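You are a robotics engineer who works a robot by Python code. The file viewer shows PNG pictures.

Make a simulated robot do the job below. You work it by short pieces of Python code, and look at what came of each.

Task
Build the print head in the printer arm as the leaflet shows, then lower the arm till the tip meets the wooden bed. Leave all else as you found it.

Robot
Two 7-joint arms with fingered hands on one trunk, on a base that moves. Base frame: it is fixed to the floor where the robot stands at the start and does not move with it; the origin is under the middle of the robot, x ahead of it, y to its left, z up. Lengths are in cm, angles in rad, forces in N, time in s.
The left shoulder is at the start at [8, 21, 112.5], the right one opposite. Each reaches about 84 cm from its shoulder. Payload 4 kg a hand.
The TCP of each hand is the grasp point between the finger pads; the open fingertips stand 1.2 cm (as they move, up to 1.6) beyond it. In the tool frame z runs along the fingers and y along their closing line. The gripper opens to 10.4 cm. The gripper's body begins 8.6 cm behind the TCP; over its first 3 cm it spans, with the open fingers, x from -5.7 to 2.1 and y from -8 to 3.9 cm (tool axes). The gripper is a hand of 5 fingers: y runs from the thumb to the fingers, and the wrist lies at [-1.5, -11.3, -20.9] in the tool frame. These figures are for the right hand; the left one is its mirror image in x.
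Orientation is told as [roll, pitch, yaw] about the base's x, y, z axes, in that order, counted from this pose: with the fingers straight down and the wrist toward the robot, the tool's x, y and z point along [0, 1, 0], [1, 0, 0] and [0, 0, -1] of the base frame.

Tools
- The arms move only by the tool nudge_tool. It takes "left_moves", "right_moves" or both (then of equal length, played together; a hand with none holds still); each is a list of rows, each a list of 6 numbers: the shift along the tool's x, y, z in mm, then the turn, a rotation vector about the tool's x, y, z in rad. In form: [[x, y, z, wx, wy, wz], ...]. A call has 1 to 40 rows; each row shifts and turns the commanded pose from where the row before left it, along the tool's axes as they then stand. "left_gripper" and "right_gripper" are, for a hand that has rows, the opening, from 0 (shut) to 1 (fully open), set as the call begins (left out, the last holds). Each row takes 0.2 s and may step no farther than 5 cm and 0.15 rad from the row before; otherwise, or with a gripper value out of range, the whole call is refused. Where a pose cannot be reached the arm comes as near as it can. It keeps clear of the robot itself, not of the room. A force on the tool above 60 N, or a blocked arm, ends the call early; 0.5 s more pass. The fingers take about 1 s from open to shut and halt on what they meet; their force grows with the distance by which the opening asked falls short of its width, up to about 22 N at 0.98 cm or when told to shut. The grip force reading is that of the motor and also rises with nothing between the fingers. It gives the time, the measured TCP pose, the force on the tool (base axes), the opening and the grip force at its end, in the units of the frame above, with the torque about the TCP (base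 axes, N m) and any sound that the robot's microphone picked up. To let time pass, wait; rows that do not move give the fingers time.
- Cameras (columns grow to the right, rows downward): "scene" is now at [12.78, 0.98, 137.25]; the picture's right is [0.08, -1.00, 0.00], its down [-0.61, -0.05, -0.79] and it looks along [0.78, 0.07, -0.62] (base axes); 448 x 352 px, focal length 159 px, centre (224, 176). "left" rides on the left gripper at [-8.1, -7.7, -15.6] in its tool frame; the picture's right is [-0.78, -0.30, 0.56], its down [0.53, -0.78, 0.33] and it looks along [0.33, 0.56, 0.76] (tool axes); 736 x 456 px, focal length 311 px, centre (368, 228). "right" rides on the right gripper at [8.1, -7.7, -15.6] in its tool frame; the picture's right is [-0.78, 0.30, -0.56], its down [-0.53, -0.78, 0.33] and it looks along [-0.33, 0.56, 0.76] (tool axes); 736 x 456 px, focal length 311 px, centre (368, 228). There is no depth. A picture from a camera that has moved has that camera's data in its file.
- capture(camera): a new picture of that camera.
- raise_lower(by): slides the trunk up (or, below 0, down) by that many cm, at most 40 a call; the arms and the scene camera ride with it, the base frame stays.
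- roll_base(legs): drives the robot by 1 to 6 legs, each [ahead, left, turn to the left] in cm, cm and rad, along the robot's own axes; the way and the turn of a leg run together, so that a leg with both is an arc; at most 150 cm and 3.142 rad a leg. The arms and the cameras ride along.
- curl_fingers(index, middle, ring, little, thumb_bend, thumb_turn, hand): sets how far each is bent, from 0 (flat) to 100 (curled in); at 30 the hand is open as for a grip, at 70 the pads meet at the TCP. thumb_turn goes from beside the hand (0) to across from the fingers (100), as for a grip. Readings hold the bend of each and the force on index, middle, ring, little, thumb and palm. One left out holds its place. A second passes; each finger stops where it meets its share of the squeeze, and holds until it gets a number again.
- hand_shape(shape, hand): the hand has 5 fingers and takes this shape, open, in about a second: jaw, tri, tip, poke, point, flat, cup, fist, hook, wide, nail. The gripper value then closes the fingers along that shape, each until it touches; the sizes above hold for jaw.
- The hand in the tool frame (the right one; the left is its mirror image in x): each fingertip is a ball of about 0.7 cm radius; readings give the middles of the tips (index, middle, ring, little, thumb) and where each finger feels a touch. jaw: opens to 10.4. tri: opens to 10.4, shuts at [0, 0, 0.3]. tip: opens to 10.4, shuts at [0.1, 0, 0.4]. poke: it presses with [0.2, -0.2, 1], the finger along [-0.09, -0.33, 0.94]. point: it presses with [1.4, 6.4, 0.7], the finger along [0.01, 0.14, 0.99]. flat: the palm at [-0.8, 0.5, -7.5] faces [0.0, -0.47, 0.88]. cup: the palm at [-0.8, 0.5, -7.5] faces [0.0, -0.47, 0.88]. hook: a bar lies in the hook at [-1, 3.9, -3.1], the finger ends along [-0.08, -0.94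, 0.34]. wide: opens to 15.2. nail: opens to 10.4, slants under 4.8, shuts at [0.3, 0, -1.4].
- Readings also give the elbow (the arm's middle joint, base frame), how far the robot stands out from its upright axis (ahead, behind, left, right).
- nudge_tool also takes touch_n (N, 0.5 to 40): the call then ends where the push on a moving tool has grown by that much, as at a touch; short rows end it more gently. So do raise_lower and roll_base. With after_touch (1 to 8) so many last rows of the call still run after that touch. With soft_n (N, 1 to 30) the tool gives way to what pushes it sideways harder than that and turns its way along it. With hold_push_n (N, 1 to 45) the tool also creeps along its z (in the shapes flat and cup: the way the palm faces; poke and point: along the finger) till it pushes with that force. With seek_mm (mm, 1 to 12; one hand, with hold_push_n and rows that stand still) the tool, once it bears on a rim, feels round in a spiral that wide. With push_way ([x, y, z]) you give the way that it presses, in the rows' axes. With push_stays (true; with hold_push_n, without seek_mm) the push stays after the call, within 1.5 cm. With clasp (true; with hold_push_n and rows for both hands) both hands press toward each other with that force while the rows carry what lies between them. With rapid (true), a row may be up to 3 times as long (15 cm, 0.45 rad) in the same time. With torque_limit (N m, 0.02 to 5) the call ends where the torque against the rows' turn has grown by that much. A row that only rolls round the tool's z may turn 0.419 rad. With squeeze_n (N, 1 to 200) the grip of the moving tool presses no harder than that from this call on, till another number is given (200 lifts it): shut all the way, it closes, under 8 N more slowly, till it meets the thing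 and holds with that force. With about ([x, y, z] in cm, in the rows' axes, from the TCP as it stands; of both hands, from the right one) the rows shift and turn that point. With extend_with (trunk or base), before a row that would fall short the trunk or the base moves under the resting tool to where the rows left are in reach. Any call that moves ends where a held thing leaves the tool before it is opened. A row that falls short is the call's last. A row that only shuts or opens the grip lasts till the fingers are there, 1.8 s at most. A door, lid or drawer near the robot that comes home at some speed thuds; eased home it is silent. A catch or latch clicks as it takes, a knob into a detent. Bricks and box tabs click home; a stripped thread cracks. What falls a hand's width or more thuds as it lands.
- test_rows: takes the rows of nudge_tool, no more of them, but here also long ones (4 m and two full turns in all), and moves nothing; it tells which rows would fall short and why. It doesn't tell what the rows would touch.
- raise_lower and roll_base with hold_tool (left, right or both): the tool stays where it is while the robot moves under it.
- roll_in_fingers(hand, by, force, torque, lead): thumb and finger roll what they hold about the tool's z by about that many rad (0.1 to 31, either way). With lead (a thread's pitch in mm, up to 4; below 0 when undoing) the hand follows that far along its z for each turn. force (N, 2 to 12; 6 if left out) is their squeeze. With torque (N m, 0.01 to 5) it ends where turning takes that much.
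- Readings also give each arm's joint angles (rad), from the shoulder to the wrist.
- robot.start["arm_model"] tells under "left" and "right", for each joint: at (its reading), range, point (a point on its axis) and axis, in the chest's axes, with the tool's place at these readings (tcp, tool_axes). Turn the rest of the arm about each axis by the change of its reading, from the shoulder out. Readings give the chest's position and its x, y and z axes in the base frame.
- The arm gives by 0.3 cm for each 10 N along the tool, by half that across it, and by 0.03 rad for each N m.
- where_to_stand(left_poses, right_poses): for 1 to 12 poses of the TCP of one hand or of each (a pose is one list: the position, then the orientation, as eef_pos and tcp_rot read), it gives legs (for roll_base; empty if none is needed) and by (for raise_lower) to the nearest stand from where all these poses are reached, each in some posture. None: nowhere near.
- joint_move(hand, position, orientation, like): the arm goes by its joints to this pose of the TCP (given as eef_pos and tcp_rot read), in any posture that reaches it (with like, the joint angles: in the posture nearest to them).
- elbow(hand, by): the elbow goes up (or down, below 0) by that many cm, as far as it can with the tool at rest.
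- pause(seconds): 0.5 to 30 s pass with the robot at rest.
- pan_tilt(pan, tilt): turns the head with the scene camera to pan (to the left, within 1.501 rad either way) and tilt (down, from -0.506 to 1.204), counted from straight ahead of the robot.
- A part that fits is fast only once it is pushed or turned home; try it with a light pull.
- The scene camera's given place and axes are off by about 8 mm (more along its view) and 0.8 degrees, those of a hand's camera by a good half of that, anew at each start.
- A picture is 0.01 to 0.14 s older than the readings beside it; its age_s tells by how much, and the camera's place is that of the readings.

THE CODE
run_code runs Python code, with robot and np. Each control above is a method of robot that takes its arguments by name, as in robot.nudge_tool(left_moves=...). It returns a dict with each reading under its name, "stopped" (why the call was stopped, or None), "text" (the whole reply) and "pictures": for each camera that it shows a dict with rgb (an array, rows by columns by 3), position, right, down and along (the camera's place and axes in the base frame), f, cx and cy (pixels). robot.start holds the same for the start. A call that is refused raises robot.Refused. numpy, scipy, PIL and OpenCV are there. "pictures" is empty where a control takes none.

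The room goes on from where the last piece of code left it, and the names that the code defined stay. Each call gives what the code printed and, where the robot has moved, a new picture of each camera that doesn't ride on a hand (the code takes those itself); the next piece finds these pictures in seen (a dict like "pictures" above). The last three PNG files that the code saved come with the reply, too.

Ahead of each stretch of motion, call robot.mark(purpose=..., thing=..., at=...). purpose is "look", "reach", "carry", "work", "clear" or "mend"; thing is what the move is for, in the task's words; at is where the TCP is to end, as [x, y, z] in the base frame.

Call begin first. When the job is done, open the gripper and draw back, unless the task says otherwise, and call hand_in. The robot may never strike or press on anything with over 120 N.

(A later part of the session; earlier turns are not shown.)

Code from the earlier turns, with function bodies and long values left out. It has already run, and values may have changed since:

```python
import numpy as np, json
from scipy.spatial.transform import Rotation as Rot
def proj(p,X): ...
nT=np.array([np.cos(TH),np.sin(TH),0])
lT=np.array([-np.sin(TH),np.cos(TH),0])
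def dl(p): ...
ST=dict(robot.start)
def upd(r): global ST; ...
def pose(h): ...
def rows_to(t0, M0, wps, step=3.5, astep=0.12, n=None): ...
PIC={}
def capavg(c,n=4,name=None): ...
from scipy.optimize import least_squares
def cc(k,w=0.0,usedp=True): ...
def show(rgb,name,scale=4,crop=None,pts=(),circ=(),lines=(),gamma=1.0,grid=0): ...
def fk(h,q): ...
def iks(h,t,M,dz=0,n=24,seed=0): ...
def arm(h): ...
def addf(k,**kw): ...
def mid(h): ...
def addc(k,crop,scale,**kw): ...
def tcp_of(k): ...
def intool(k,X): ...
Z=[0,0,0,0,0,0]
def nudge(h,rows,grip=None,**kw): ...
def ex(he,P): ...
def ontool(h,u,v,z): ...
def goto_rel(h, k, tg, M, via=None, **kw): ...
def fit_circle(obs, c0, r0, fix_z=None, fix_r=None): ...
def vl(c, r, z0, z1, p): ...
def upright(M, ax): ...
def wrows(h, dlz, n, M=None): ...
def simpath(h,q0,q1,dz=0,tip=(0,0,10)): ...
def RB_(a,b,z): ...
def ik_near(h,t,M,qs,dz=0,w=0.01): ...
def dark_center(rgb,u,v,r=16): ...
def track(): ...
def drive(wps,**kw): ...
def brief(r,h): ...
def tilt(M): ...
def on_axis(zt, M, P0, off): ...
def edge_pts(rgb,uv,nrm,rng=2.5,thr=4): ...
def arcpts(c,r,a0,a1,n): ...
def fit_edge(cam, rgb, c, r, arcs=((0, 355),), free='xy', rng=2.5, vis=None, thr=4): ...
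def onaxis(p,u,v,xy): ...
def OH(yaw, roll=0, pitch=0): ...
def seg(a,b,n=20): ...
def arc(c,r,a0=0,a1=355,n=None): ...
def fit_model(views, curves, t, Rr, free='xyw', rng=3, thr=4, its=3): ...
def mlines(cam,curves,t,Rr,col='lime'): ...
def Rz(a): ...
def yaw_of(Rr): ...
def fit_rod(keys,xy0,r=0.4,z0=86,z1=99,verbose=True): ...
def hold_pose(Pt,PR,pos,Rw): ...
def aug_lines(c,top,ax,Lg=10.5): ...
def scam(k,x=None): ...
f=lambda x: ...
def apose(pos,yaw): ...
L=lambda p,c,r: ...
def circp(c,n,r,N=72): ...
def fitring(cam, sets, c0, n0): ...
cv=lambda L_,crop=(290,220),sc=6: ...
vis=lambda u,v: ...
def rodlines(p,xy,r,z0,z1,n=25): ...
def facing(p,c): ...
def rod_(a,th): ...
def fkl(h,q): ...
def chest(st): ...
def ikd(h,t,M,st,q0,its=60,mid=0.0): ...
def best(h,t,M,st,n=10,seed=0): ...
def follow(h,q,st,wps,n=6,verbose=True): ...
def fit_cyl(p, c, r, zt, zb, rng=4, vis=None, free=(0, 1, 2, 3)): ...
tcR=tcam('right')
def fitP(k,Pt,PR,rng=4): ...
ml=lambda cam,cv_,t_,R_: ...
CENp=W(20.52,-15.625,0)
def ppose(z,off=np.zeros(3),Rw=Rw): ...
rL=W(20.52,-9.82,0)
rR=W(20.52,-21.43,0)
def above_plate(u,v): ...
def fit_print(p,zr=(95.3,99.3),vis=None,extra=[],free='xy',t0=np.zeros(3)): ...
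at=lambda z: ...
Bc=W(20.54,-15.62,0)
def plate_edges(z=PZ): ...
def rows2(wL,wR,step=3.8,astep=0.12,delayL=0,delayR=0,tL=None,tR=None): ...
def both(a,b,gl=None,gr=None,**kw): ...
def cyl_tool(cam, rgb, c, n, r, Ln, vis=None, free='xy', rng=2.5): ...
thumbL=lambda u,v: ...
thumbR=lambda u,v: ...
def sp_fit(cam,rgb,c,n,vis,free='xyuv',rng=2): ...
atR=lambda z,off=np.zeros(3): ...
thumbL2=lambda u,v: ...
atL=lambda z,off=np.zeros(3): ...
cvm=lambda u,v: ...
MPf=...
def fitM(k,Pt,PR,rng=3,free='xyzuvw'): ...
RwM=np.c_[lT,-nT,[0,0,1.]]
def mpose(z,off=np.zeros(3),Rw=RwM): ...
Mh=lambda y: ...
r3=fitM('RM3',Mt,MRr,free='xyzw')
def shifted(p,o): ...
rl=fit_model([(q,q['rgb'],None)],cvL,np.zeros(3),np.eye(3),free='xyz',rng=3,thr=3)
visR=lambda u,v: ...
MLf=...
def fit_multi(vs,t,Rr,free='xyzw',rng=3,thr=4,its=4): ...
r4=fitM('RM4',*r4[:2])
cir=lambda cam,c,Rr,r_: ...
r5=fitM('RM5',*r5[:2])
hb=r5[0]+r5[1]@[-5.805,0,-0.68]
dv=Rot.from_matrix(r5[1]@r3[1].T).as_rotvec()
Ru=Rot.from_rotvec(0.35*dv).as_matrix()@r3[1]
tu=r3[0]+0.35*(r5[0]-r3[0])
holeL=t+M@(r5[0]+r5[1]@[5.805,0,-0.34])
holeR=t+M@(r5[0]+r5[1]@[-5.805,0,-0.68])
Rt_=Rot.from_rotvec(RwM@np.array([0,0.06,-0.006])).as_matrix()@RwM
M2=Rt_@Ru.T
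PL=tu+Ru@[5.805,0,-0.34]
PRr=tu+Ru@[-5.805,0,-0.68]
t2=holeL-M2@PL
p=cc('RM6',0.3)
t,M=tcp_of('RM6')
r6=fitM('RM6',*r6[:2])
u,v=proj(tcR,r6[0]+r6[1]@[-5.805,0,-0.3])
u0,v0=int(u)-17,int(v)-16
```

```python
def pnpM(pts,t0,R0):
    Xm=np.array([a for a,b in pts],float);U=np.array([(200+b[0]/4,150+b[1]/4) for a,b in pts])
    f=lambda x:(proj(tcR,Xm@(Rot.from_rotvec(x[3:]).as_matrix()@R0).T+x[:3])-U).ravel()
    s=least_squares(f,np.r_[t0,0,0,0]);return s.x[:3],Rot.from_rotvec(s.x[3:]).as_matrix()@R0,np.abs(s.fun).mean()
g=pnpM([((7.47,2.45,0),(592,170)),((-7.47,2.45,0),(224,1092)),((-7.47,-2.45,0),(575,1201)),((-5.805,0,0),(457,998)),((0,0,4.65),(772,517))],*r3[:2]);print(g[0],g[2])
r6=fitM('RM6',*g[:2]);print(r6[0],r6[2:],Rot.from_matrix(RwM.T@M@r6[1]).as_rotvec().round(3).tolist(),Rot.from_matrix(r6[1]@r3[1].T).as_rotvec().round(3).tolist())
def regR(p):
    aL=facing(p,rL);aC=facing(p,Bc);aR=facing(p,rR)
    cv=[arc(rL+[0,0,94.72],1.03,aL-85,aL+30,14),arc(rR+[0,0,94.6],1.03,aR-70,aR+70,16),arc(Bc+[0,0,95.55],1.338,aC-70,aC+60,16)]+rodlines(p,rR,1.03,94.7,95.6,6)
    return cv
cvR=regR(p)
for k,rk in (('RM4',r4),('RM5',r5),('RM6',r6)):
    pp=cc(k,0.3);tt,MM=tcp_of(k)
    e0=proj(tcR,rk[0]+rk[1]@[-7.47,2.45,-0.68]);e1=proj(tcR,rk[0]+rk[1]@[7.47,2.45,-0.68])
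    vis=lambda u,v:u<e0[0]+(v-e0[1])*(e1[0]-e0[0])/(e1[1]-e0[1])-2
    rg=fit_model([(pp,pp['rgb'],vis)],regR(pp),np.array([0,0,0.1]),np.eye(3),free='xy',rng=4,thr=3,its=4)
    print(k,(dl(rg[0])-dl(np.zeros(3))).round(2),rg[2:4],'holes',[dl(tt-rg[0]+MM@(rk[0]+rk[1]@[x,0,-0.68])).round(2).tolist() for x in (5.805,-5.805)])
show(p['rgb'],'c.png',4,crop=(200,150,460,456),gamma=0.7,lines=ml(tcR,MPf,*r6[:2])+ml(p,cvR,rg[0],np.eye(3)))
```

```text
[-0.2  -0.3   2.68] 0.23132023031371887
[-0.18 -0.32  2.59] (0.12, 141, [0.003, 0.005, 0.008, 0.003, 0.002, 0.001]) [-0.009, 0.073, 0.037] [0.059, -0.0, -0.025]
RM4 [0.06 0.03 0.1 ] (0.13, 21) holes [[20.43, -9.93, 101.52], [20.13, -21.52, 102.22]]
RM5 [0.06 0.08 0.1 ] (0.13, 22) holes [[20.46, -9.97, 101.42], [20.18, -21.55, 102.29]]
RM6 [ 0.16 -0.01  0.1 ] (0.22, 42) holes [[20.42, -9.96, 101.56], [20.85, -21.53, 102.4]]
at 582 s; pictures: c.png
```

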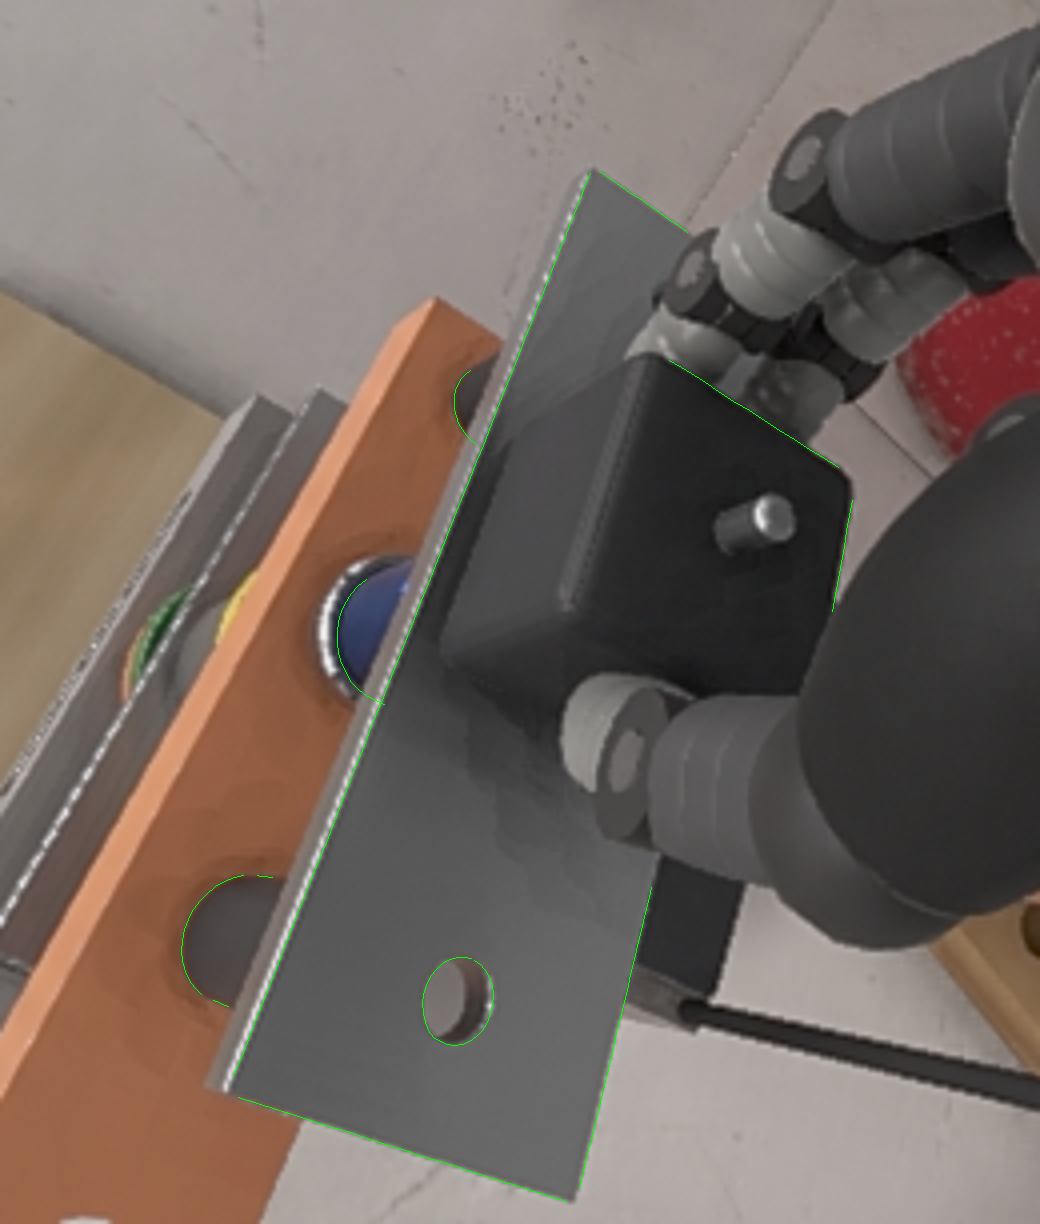

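```python
PL=r6[0]+r6[1]@[5.805,0,-0.34];holeL=t+M@PL
M2=Rot.from_euler('z',-0.039).as_matrix()@M
t2=holeL+0.07*lT-M2@PL
r=nudge('right',rows_to(t,M,[(t2,M2)],0.3,0.02)+[Z,Z])
def look_motor(k,rk):
    capavg('right',4,k);pp=cc(k,0.3);tt,MM=tcp_of(k)
    rk=fitM(k,*rk[:2],rng=5);rk=fitM(k,*rk[:2])
    e0=proj(tcR,rk[0]+rk[1]@[-7.47,2.45,-0.68]);e1=proj(tcR,rk[0]+rk[1]@[7.47,2.45,-0.68])
    vis=lambda u,v:u<e0[0]+(v-e0[1])*(e1[0]-e0[0])/(e1[1]-e0[1])-2
    rg=fit_model([(pp,pp['rgb'],vis)],regR(pp),np.array([0,0,0.1])+0.1*nT,np.eye(3),free='xy',rng=4,thr=3,its=4)
    print(k,rk[0],rk[2:4],Rot.from_matrix(RwM.T@MM@rk[1]).as_rotvec().round(3).tolist(),(dl(rg[0])-dl(np.zeros(3))).round(2),rg[2:4],'holes',[dl(tt-rg[0]+MM@(rk[0]+rk[1]@[x,0,-0.68])).round(2).tolist() for x in (5.805,-5.805)])
    u,v=proj(tcR,rk[0]+rk[1]@[-5.805,0,-0.3]);u0,v0=int(u)-17,int(v)-16
    show(pp['rgb'],'a.png',24,crop=(u0,v0,u0+35,v0+32),gamma=0.6,lines=[cir(tcR,rk[0]+rk[1]@[-5.805,0,z],rk[1],0.49) for z in (0,-0.68)])
    show(pp['rgb'],'c.png',4,crop=(200,150,460,456),gamma=0.7,lines=ml(tcR,MPf,*rk[:2]))
    return rk
r7=look_motor('RM7',r6)
```

```text
right stop:  | dlz [ 20.33 -15.25 105.42] rot [-0.021, 0.026, 1.536] F [0.3, -0.1, -3.2] M [0.03, -0.03, 0.03] open 3.29 grip 20.3 t 583.4
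   right_mean force : [0.2, -0.02, -3.01]
   right_touch : [[0.91, 1.86, 0.39], [-1.0, 1.99, 0.41], None, None, [-0.22, -2.33, 0.36]]
RM7 [-0.13 -0.32  2.59] (0.12, 139) [-0.002, 0.079, -0.003] [ 0.11 -0.08  0.1 ] (0.23, 34) holes [[20.43, -9.96, 101.65], [20.39, -21.54, 102.56]]
at 583 s; pictures: scene, a.png, c.png
```

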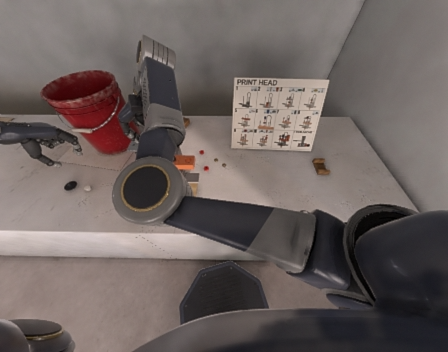

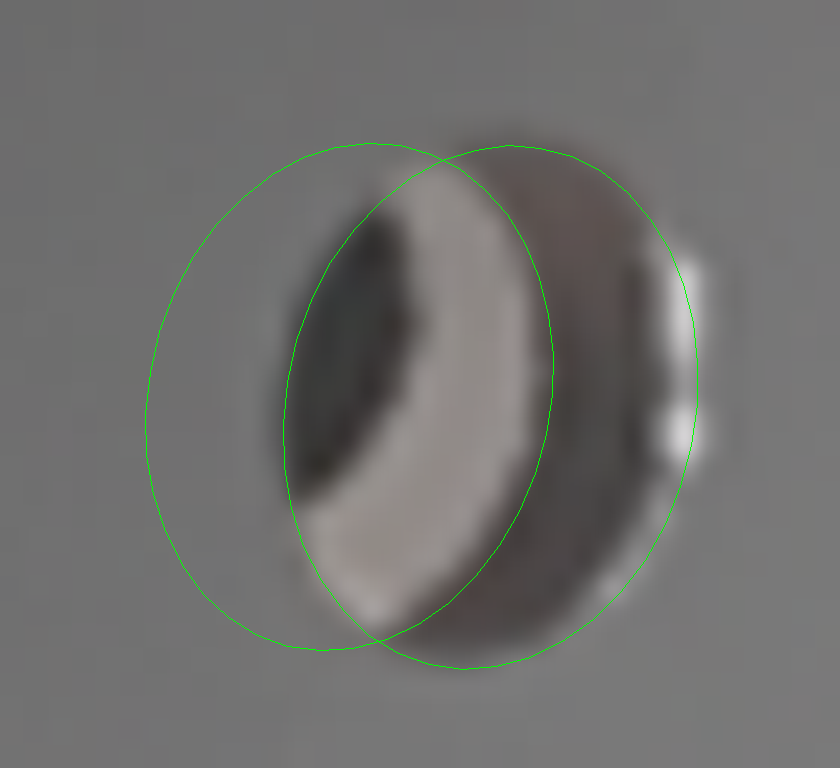

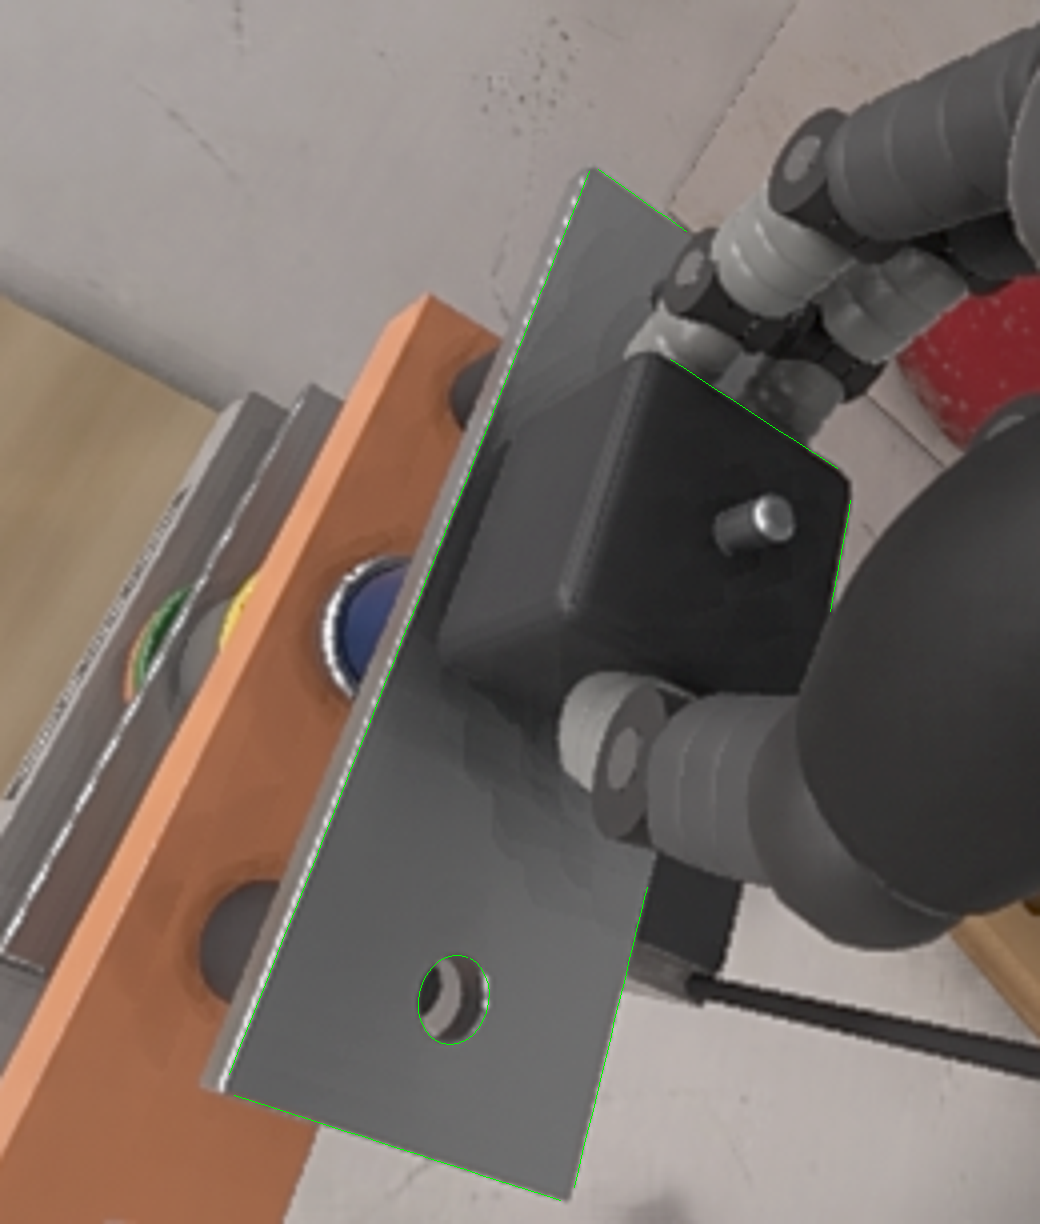

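```python
t,M=pose('right');PL=r7[0]+r7[1]@[5.805,0,-0.34];holeL=t+M@PL
t1=t+0.08*lT
M2=Rot.from_rotvec(RwM@np.array([0,-0.075,0])).as_matrix()@M;t2=holeL+0.09*lT-[0,0,0.15]-M2@PL
rows=rows_to(t,M,[(t1,M)],0.3,0.02)+rows_to(t1,M,[(t2,M2)],0.3,0.02)+wrows('right',[0,0,-2.9],10,M2)
r=nudge('right',rows,touch_n=5)
r8=look_motor('RM8',r7);capavg('left',4,'LM5');show(PIC['LM5']['rgb'],'b.png',6,crop=(370,0,560,170),gamma=0.8)
```

```text
right stop: stopped in row 14 (right hand): the force on the tool changed by as mu | dlz [ 20.29 -15.38 102.67] rot [-0.012, -0.046, 1.538] F [1.3, 1.2, -2.3] M [0.0, -0.04, 0.09] open 3.34 grip 20.4 t 586.8
   right_touch : [[0.83, 1.8, 0.42], [-1.01, 1.94, 0.32], None, None, [-0.01, -2.31, 0.36]]
numpy/_core/fromnumeric.py:3860: RuntimeWarning: Mean of empty slice.
  return _methods._mean(a, axis=axis, dtype=dtype,
numpy/_core/_methods.py:144: RuntimeWarning: invalid value encountered in scalar divide
  ret = ret.dtype.type(ret / rcount)
RM8 [-0.15 -0.36  2.57] (0.13, 136) [-0.028, 0.003, -0.016] [0.1 0.  0.1] (nan, 0) holes [[20.5, -9.83, 99.33], [20.31, -21.44, 99.36]]
at 587 s; pictures: scene, a.png, c.png, b.png
```

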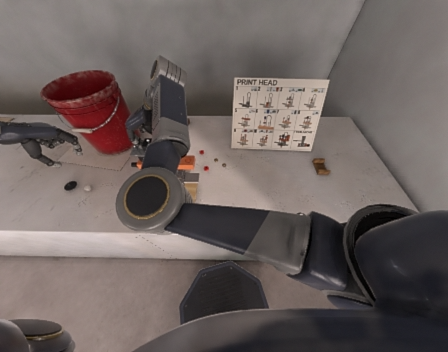

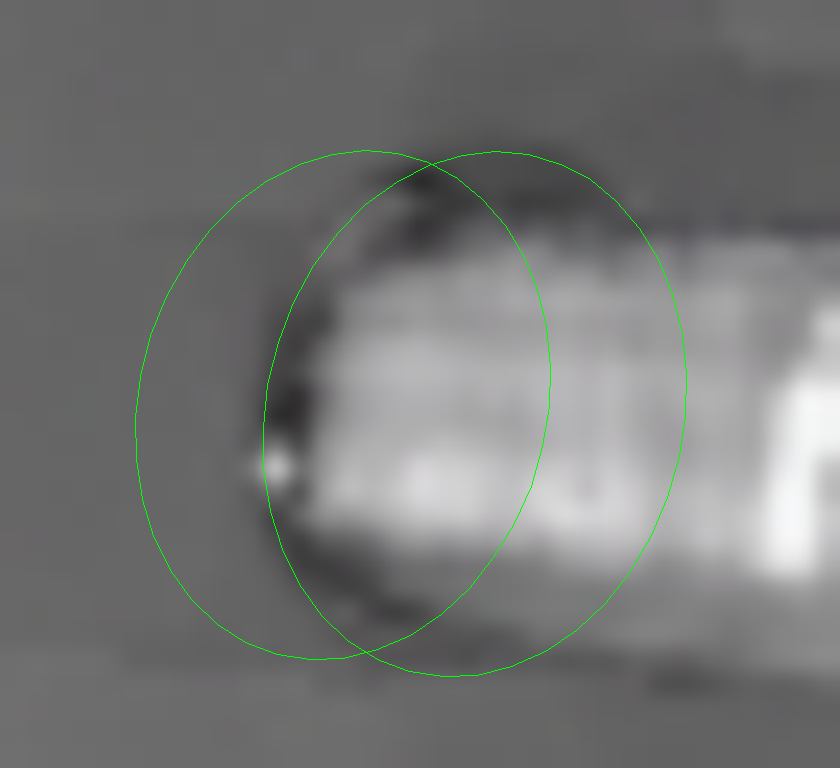

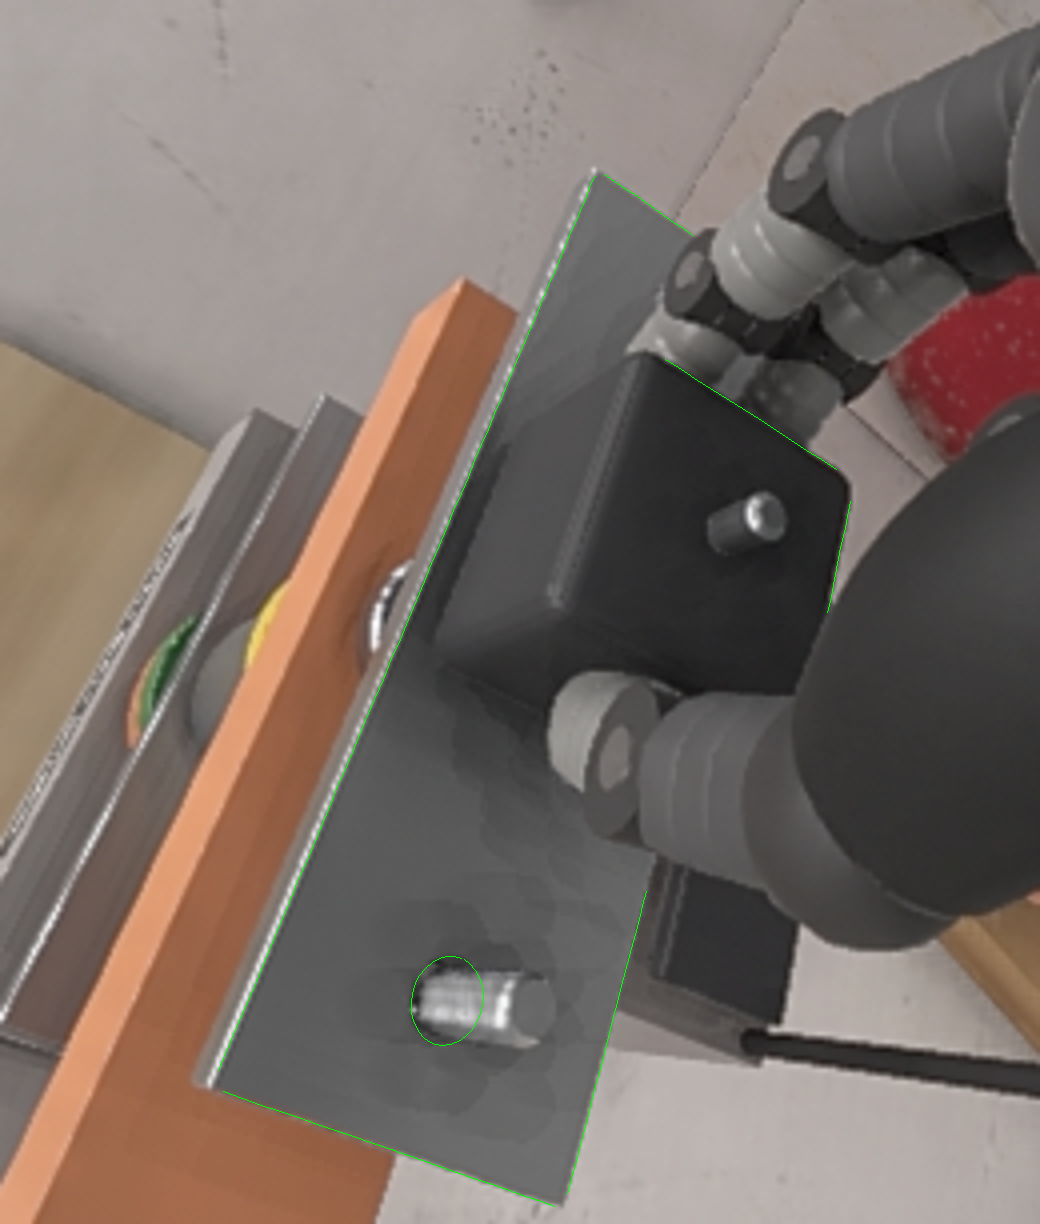

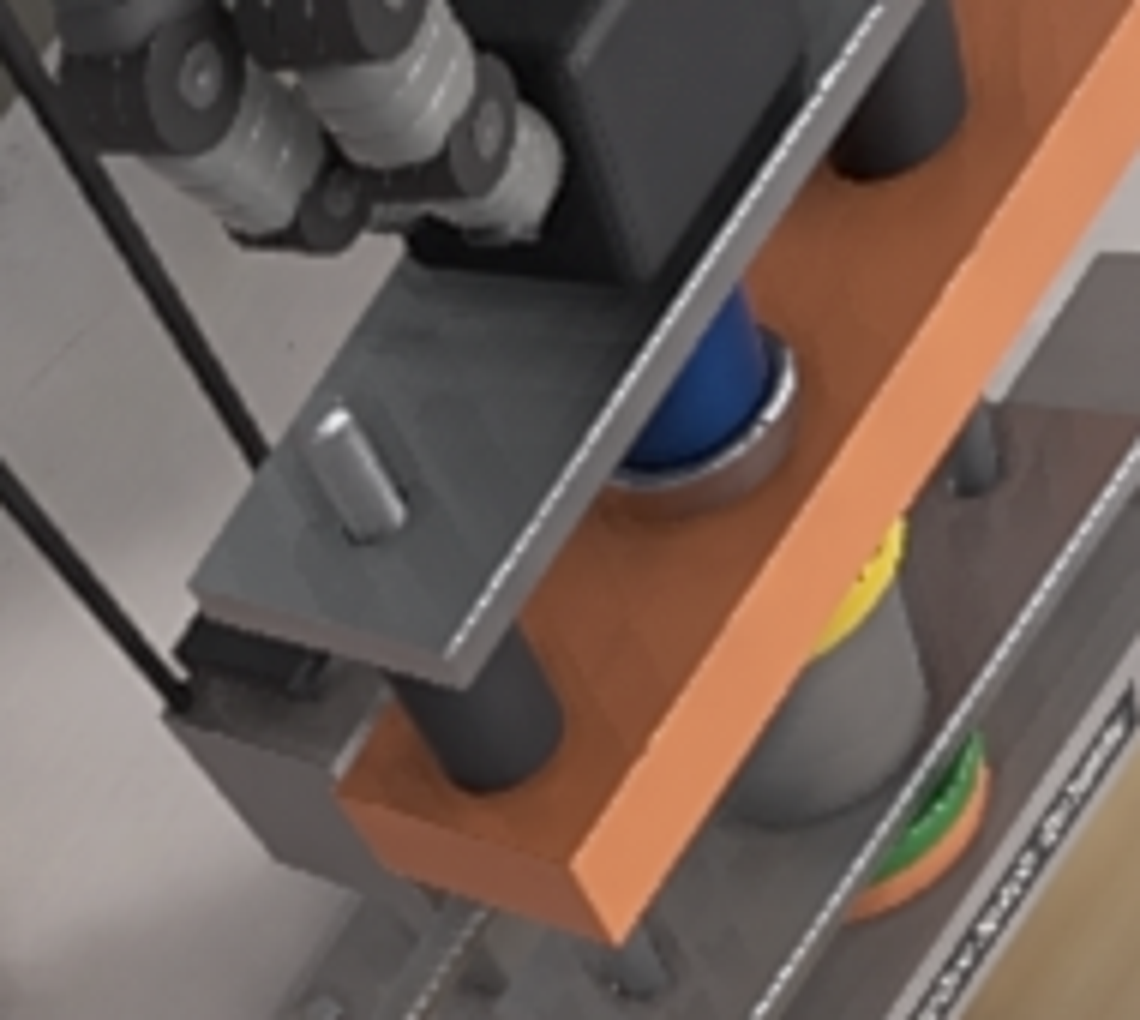

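```python
t,M=pose('right')
M2=Rot.from_rotvec(RwM@np.array([0.015,0,0.012])).as_matrix()@M;P=t+M@r8[0]
rows=rows_to(t,M,[(P+0.08*nT+0.02*lT-M2@r8[0],M2)],0.3,0.03)+[Z,Z,Z]
robot.mark(purpose='work',thing='motor plate',at=[float(x) for x in t-[0,0,0.15]])
r=nudge('right',rows,hold_push_n=5)
capavg('left',4,'LM6');q=cc('LM6',0.3);qs=shifted(q,rl[0])
rv=fit_multi([(qs,q['rgb'],MLf[1:])],CENp+[0,0,99.8],RwM,'z',rng=4);print(dl(rv[0]),rv[2:])
show(q['rgb'],'b.png',8,crop=(390,20,530,150),gamma=0.8,lines=ml(qs,MLf,*rv[:2])+[(L(qs,rL+[0,0,102.03],0.3),'cyan')])
```

```text
right stop:  | dlz [ 20.33 -15.38 102.72] rot [0.003, -0.053, 1.548] F [2.3, 0.3, 1.7] M [-0.08, -0.05, 0.08] open 3.35 grip 19.7 t 587.9
   right_mean force : [1.86, 0.14, 1.27]
   right_touch : [[0.83, 1.76, 0.4], [-0.95, 1.89, 0.35], None, None, [0.05, -2.4, 0.26]]
[ 20.52 -15.62  99.86] (0.37, 52)
at 588 s; pictures: scene, b.png
```

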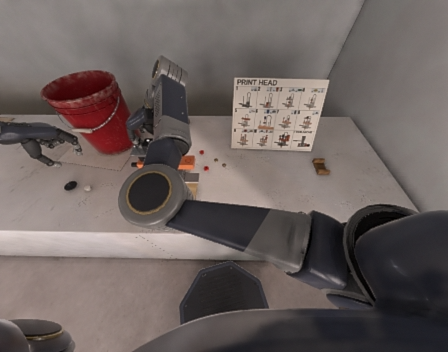

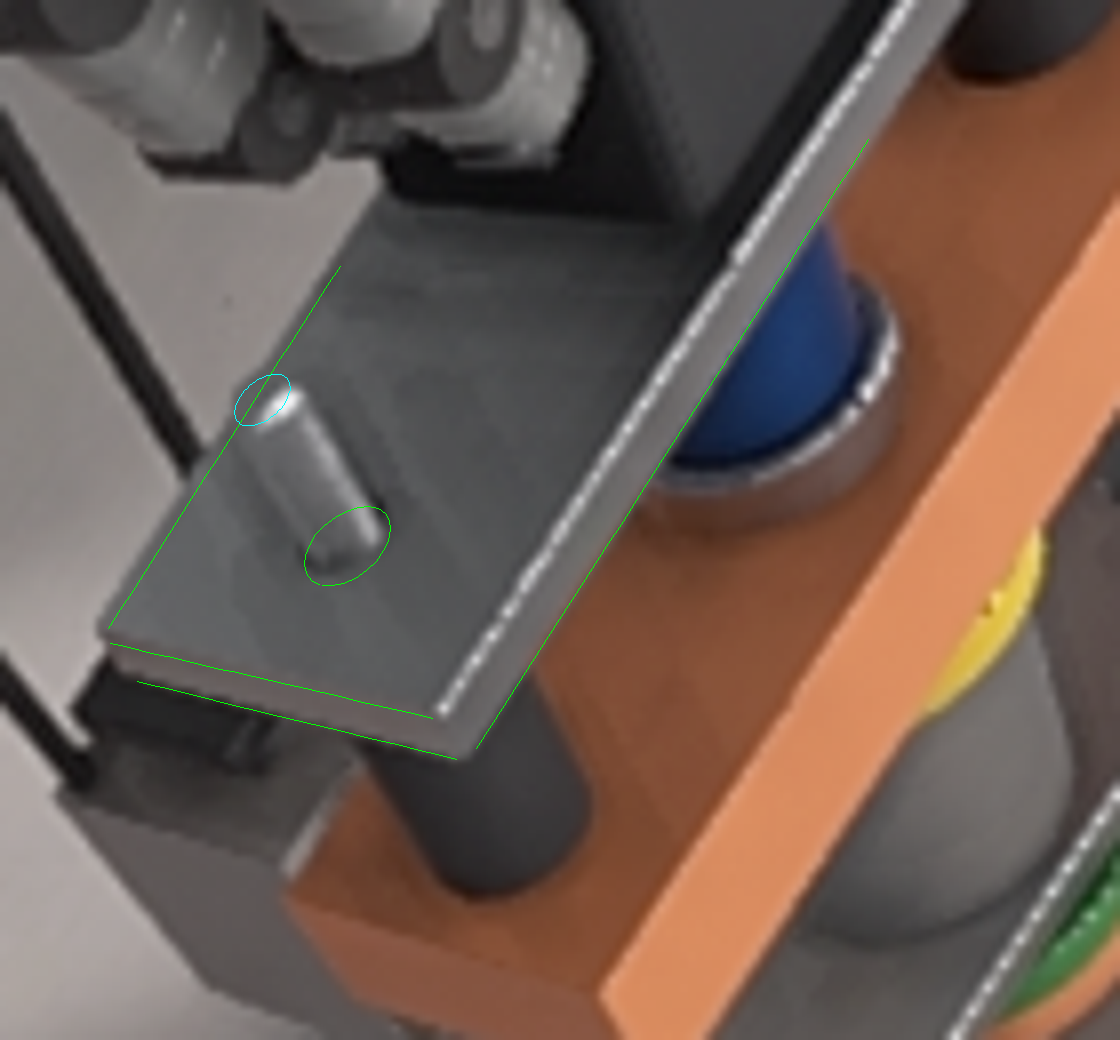

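```python
hb=r8[0]+r8[1]@[-5.805,0,0]
for h in (2.0,2.1,2.2,2.3): print(h,(proj(tcR,hb+r8[1]@[0,0,h])-[200,150])*4)
t,M=pose('right')
robot.mark(purpose='clear',thing='motor plate',at=[float(x) for x in t+[0,0,5.5]])
r=nudge('right',[Z,Z]+wrows('right',[0,0,5.5],3),grip=0.55)
capavg('left',4,'LM7');capavg('right',4,'RM9');q=cc('LM7',0.3);qs=shifted(q,rl[0])
rv=fit_multi([(qs,q['rgb'],MLf[1:])],CENp+[0,0,99.8],RwM,'z',rng=4);print(dl(rv[0]),rv[2:])
show(q['rgb'],'b.png',6,crop=(370,0,560,170),gamma=0.8,lines=ml(qs,MLf,*rv[:2])+[(L(qs,rL+[0,0,102.03],0.3),'cyan')])
show(PIC['RM9']['rgb'],'a.png',2)
capavg('scene',5,'S_M9');show(PIC['S_M9']['rgb'],'c.png',12,crop=(120,120,220,220),gamma=0.8)
```

```text
2.0 [ 521.29 1005.33]
2.1 [ 525.36 1005.6 ]
2.2 [ 529.48 1005.87]
2.3 [ 533.64 1006.15]
right stop:  | dlz [ 20.29 -15.57 108.14] rot [0.007, -0.049, 1.548] F [-0.6, -1.0, 0.2] M [-0.02, -0.01, 0.02] open 5.67 grip 0.1 t 591.0
[ 20.52 -15.62  99.87] (0.25, 58)
at 591 s; pictures: scene, b.png, a.png, c.png
```

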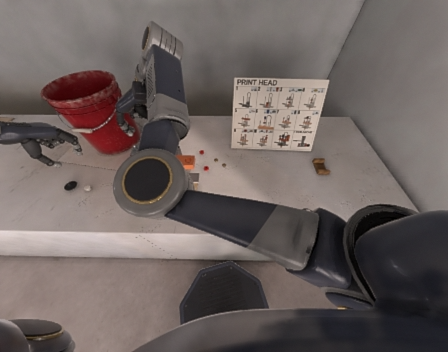

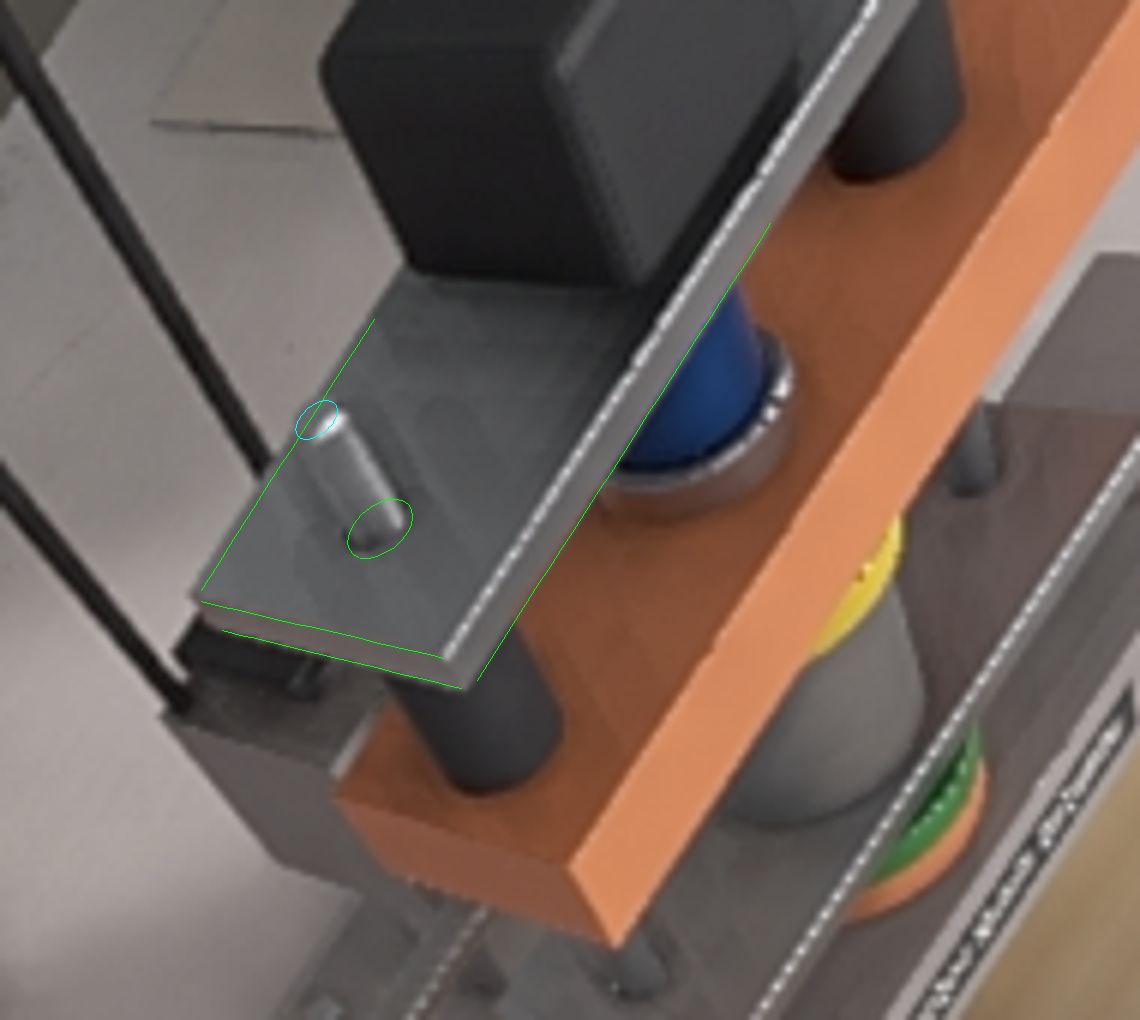

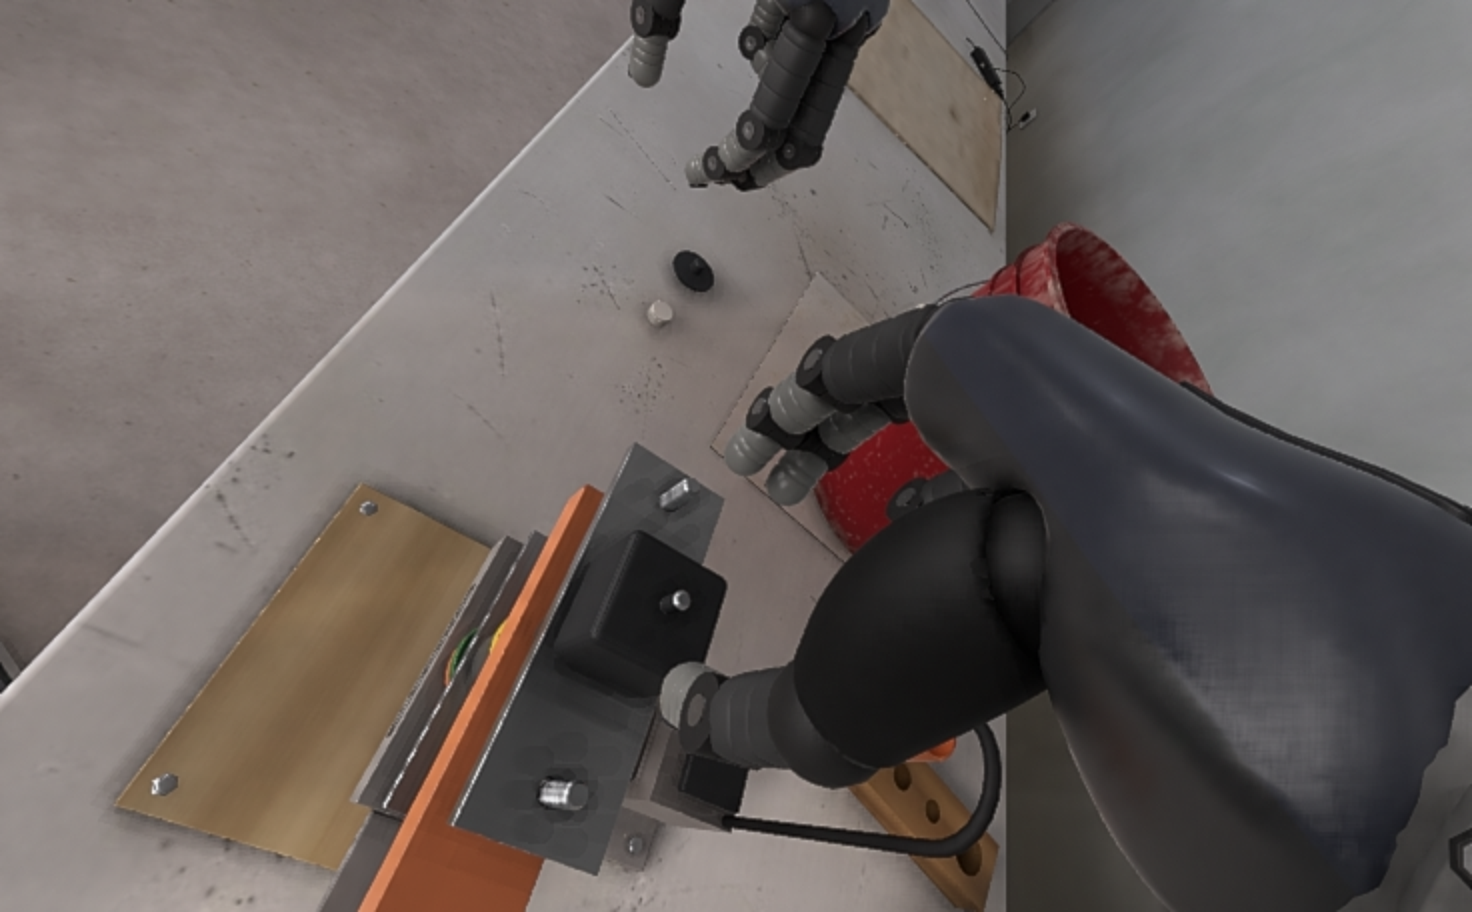

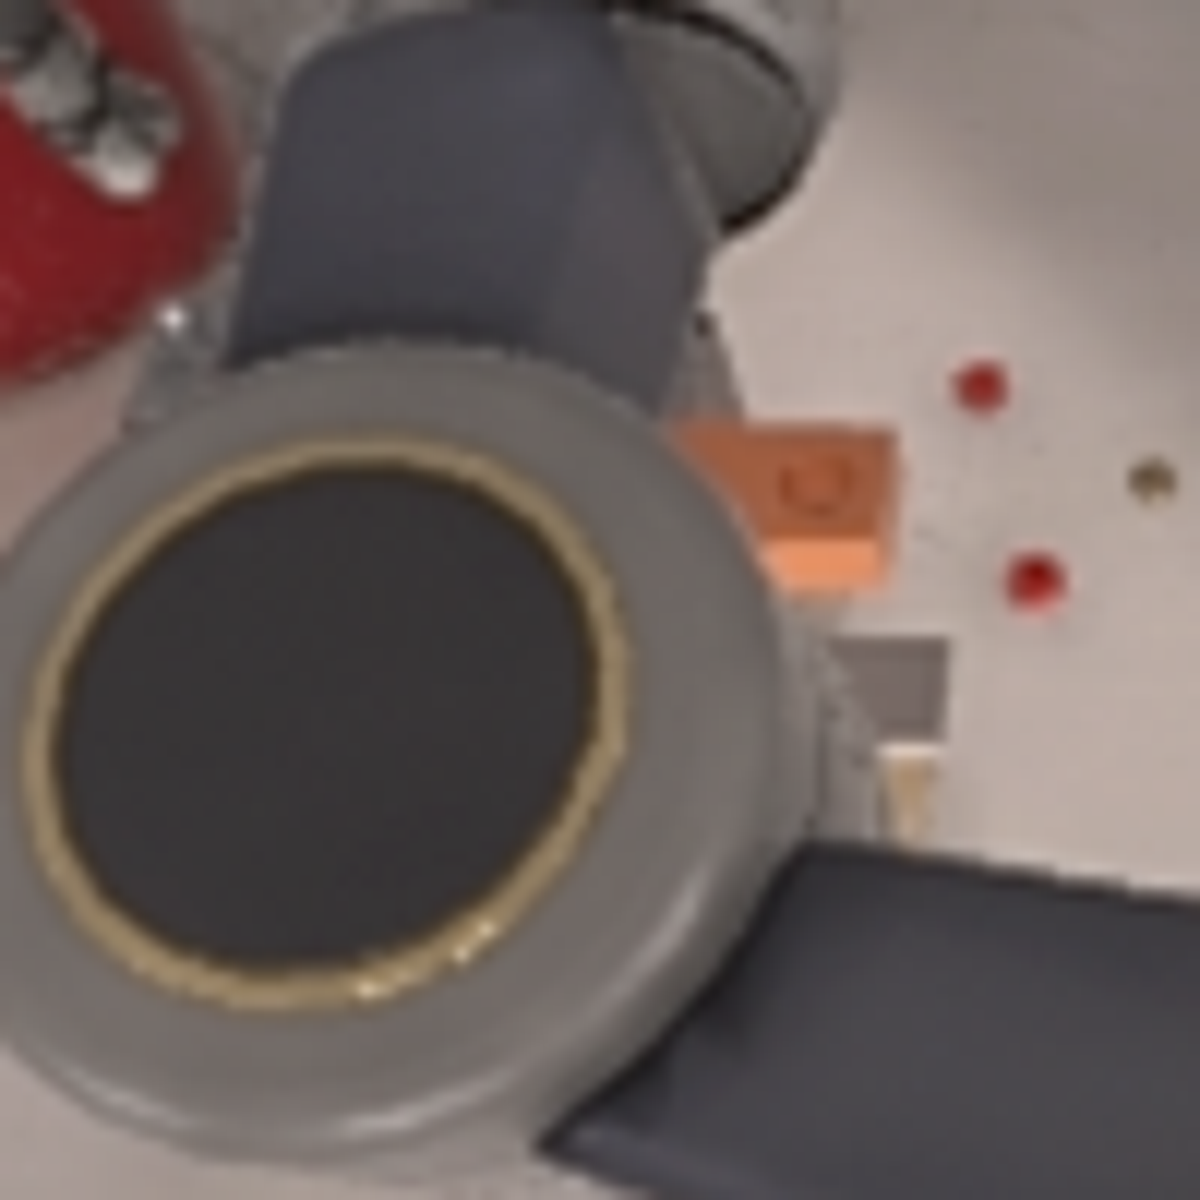

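```python
print([k for k in PIC])
print('ring joint hub',[ontool('right',455,248,z).round(1).tolist() for z in (-3.5,-4,-4.5,-5)])
ks=[k for k in PIC if k.startswith('RW')];print(ks)
if ks: show(PIC[ks[min(2,len(ks)-1)]]['rgb'],'a.png',4,crop=(300,130,560,400),gamma=0.6)
p=cc('RM9',0.3);tL,ML=pose('left')
show(p['rgb'],'b.png',10,crop=(300,0,460,110),gamma=0.6,pts=[tuple(proj(p,tL+ML@np.array(x))) for x in ST['left_fingertips']],lines=[[tuple(proj(p,tL+ML@np.array([2.5,y,z]))) for y in (-3,4)] for z in (-3,-4,-5)])
```

```text
['S', 'S2', 'L', 'R', 'RA', 'LA', 'SA', 'RB', 'SB', 'SD', 'RC', 'SC', 'SE', 'RE', 'SF', 'RF', 'LF', 'SG', 'RG', 'LG', 'LH', 'SH', 'LI', 'LJ', 'LK0', 'RK0', 'LK1', 'RK1', 'LK2', 'RK2', 'LK3', 'RK3', 'RW1', 'RW2', 'RW3', 'RW4', 'RW5', 'RW6', 'RW7', 'RW8', 'RG1', 'RG2', 'RG3', 'RG4', 'RG5', 'RN1', 'LN1', 'RN2', 'RN3', 'RN4', 'RN5', 'RN6', 'RN7', 'RN8', 'LU1', 'LU2', 'LU3', 'LU4', 'RT1', 'RP0', 'LP0', 'RP1', 'LP1', 'SP1', 'RP2', 'RP3', 'RP4', 'RP5', 'RQ1', 'RQ2', 'RQ3', 'RQ4', 'RQ5', 'RQ6', 'RH1', 'RH2', 'RH3', 'RH4', 'RH5', 'LH5', 'RH6', 'RH7', 'RH8', 'LV0', 'LA10', 'S_A10', 'LA11', 'S_A11', 'LA12', 'LA13', 'LY0', 'LY1', 'LY2', 'LY3', 'LY4', 'LY5', 'LY6', 'LY7', 'LY8', 'LY9', 'LY10', 'LY11', 'LY12', 'LY13', 'LY14', 'LY15', 'LY16', 'LC0', 'LC1', 'LC2', 'RO0', 'RO1', 'RO2', 'RO3', 'RO4', 'RO5', 'RO6', 'RO7', 'RO8', 'RB0', 'RB1', 'RB2', 'RB3', 'RB4', 'RB5', 'LC3', 'RB6', 'LC4', 'RS0', 'LC5', 'S_C5', 'LC6', 'LC7', 'LS0', 'RS1', 'LS1', 'RS2', 'RS3', 'LS2', 'RM0', 'LS3', 'RM1', 'RM2', 'LM0', 'RM3', 'LM1', 'RM4', 'LM2', 'RM5', 'LM3', 'RM6', 'LM4', 'RM7', 'RM8', 'LM5', 'LM6', 'LM7', 'RM9', 'S_M9']
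ring joint hub [[-2.5, 2.9, -3.5], [-2.1, 2.4, -4.0], [-1.6, 2.0, -4.5], [-1.1, 1.5, -5.0]]
['RW1', 'RW2', 'RW3', 'RW4', 'RW5', 'RW6', 'RW7', 'RW8']
at 591 s; pictures: a.png, b.png
```

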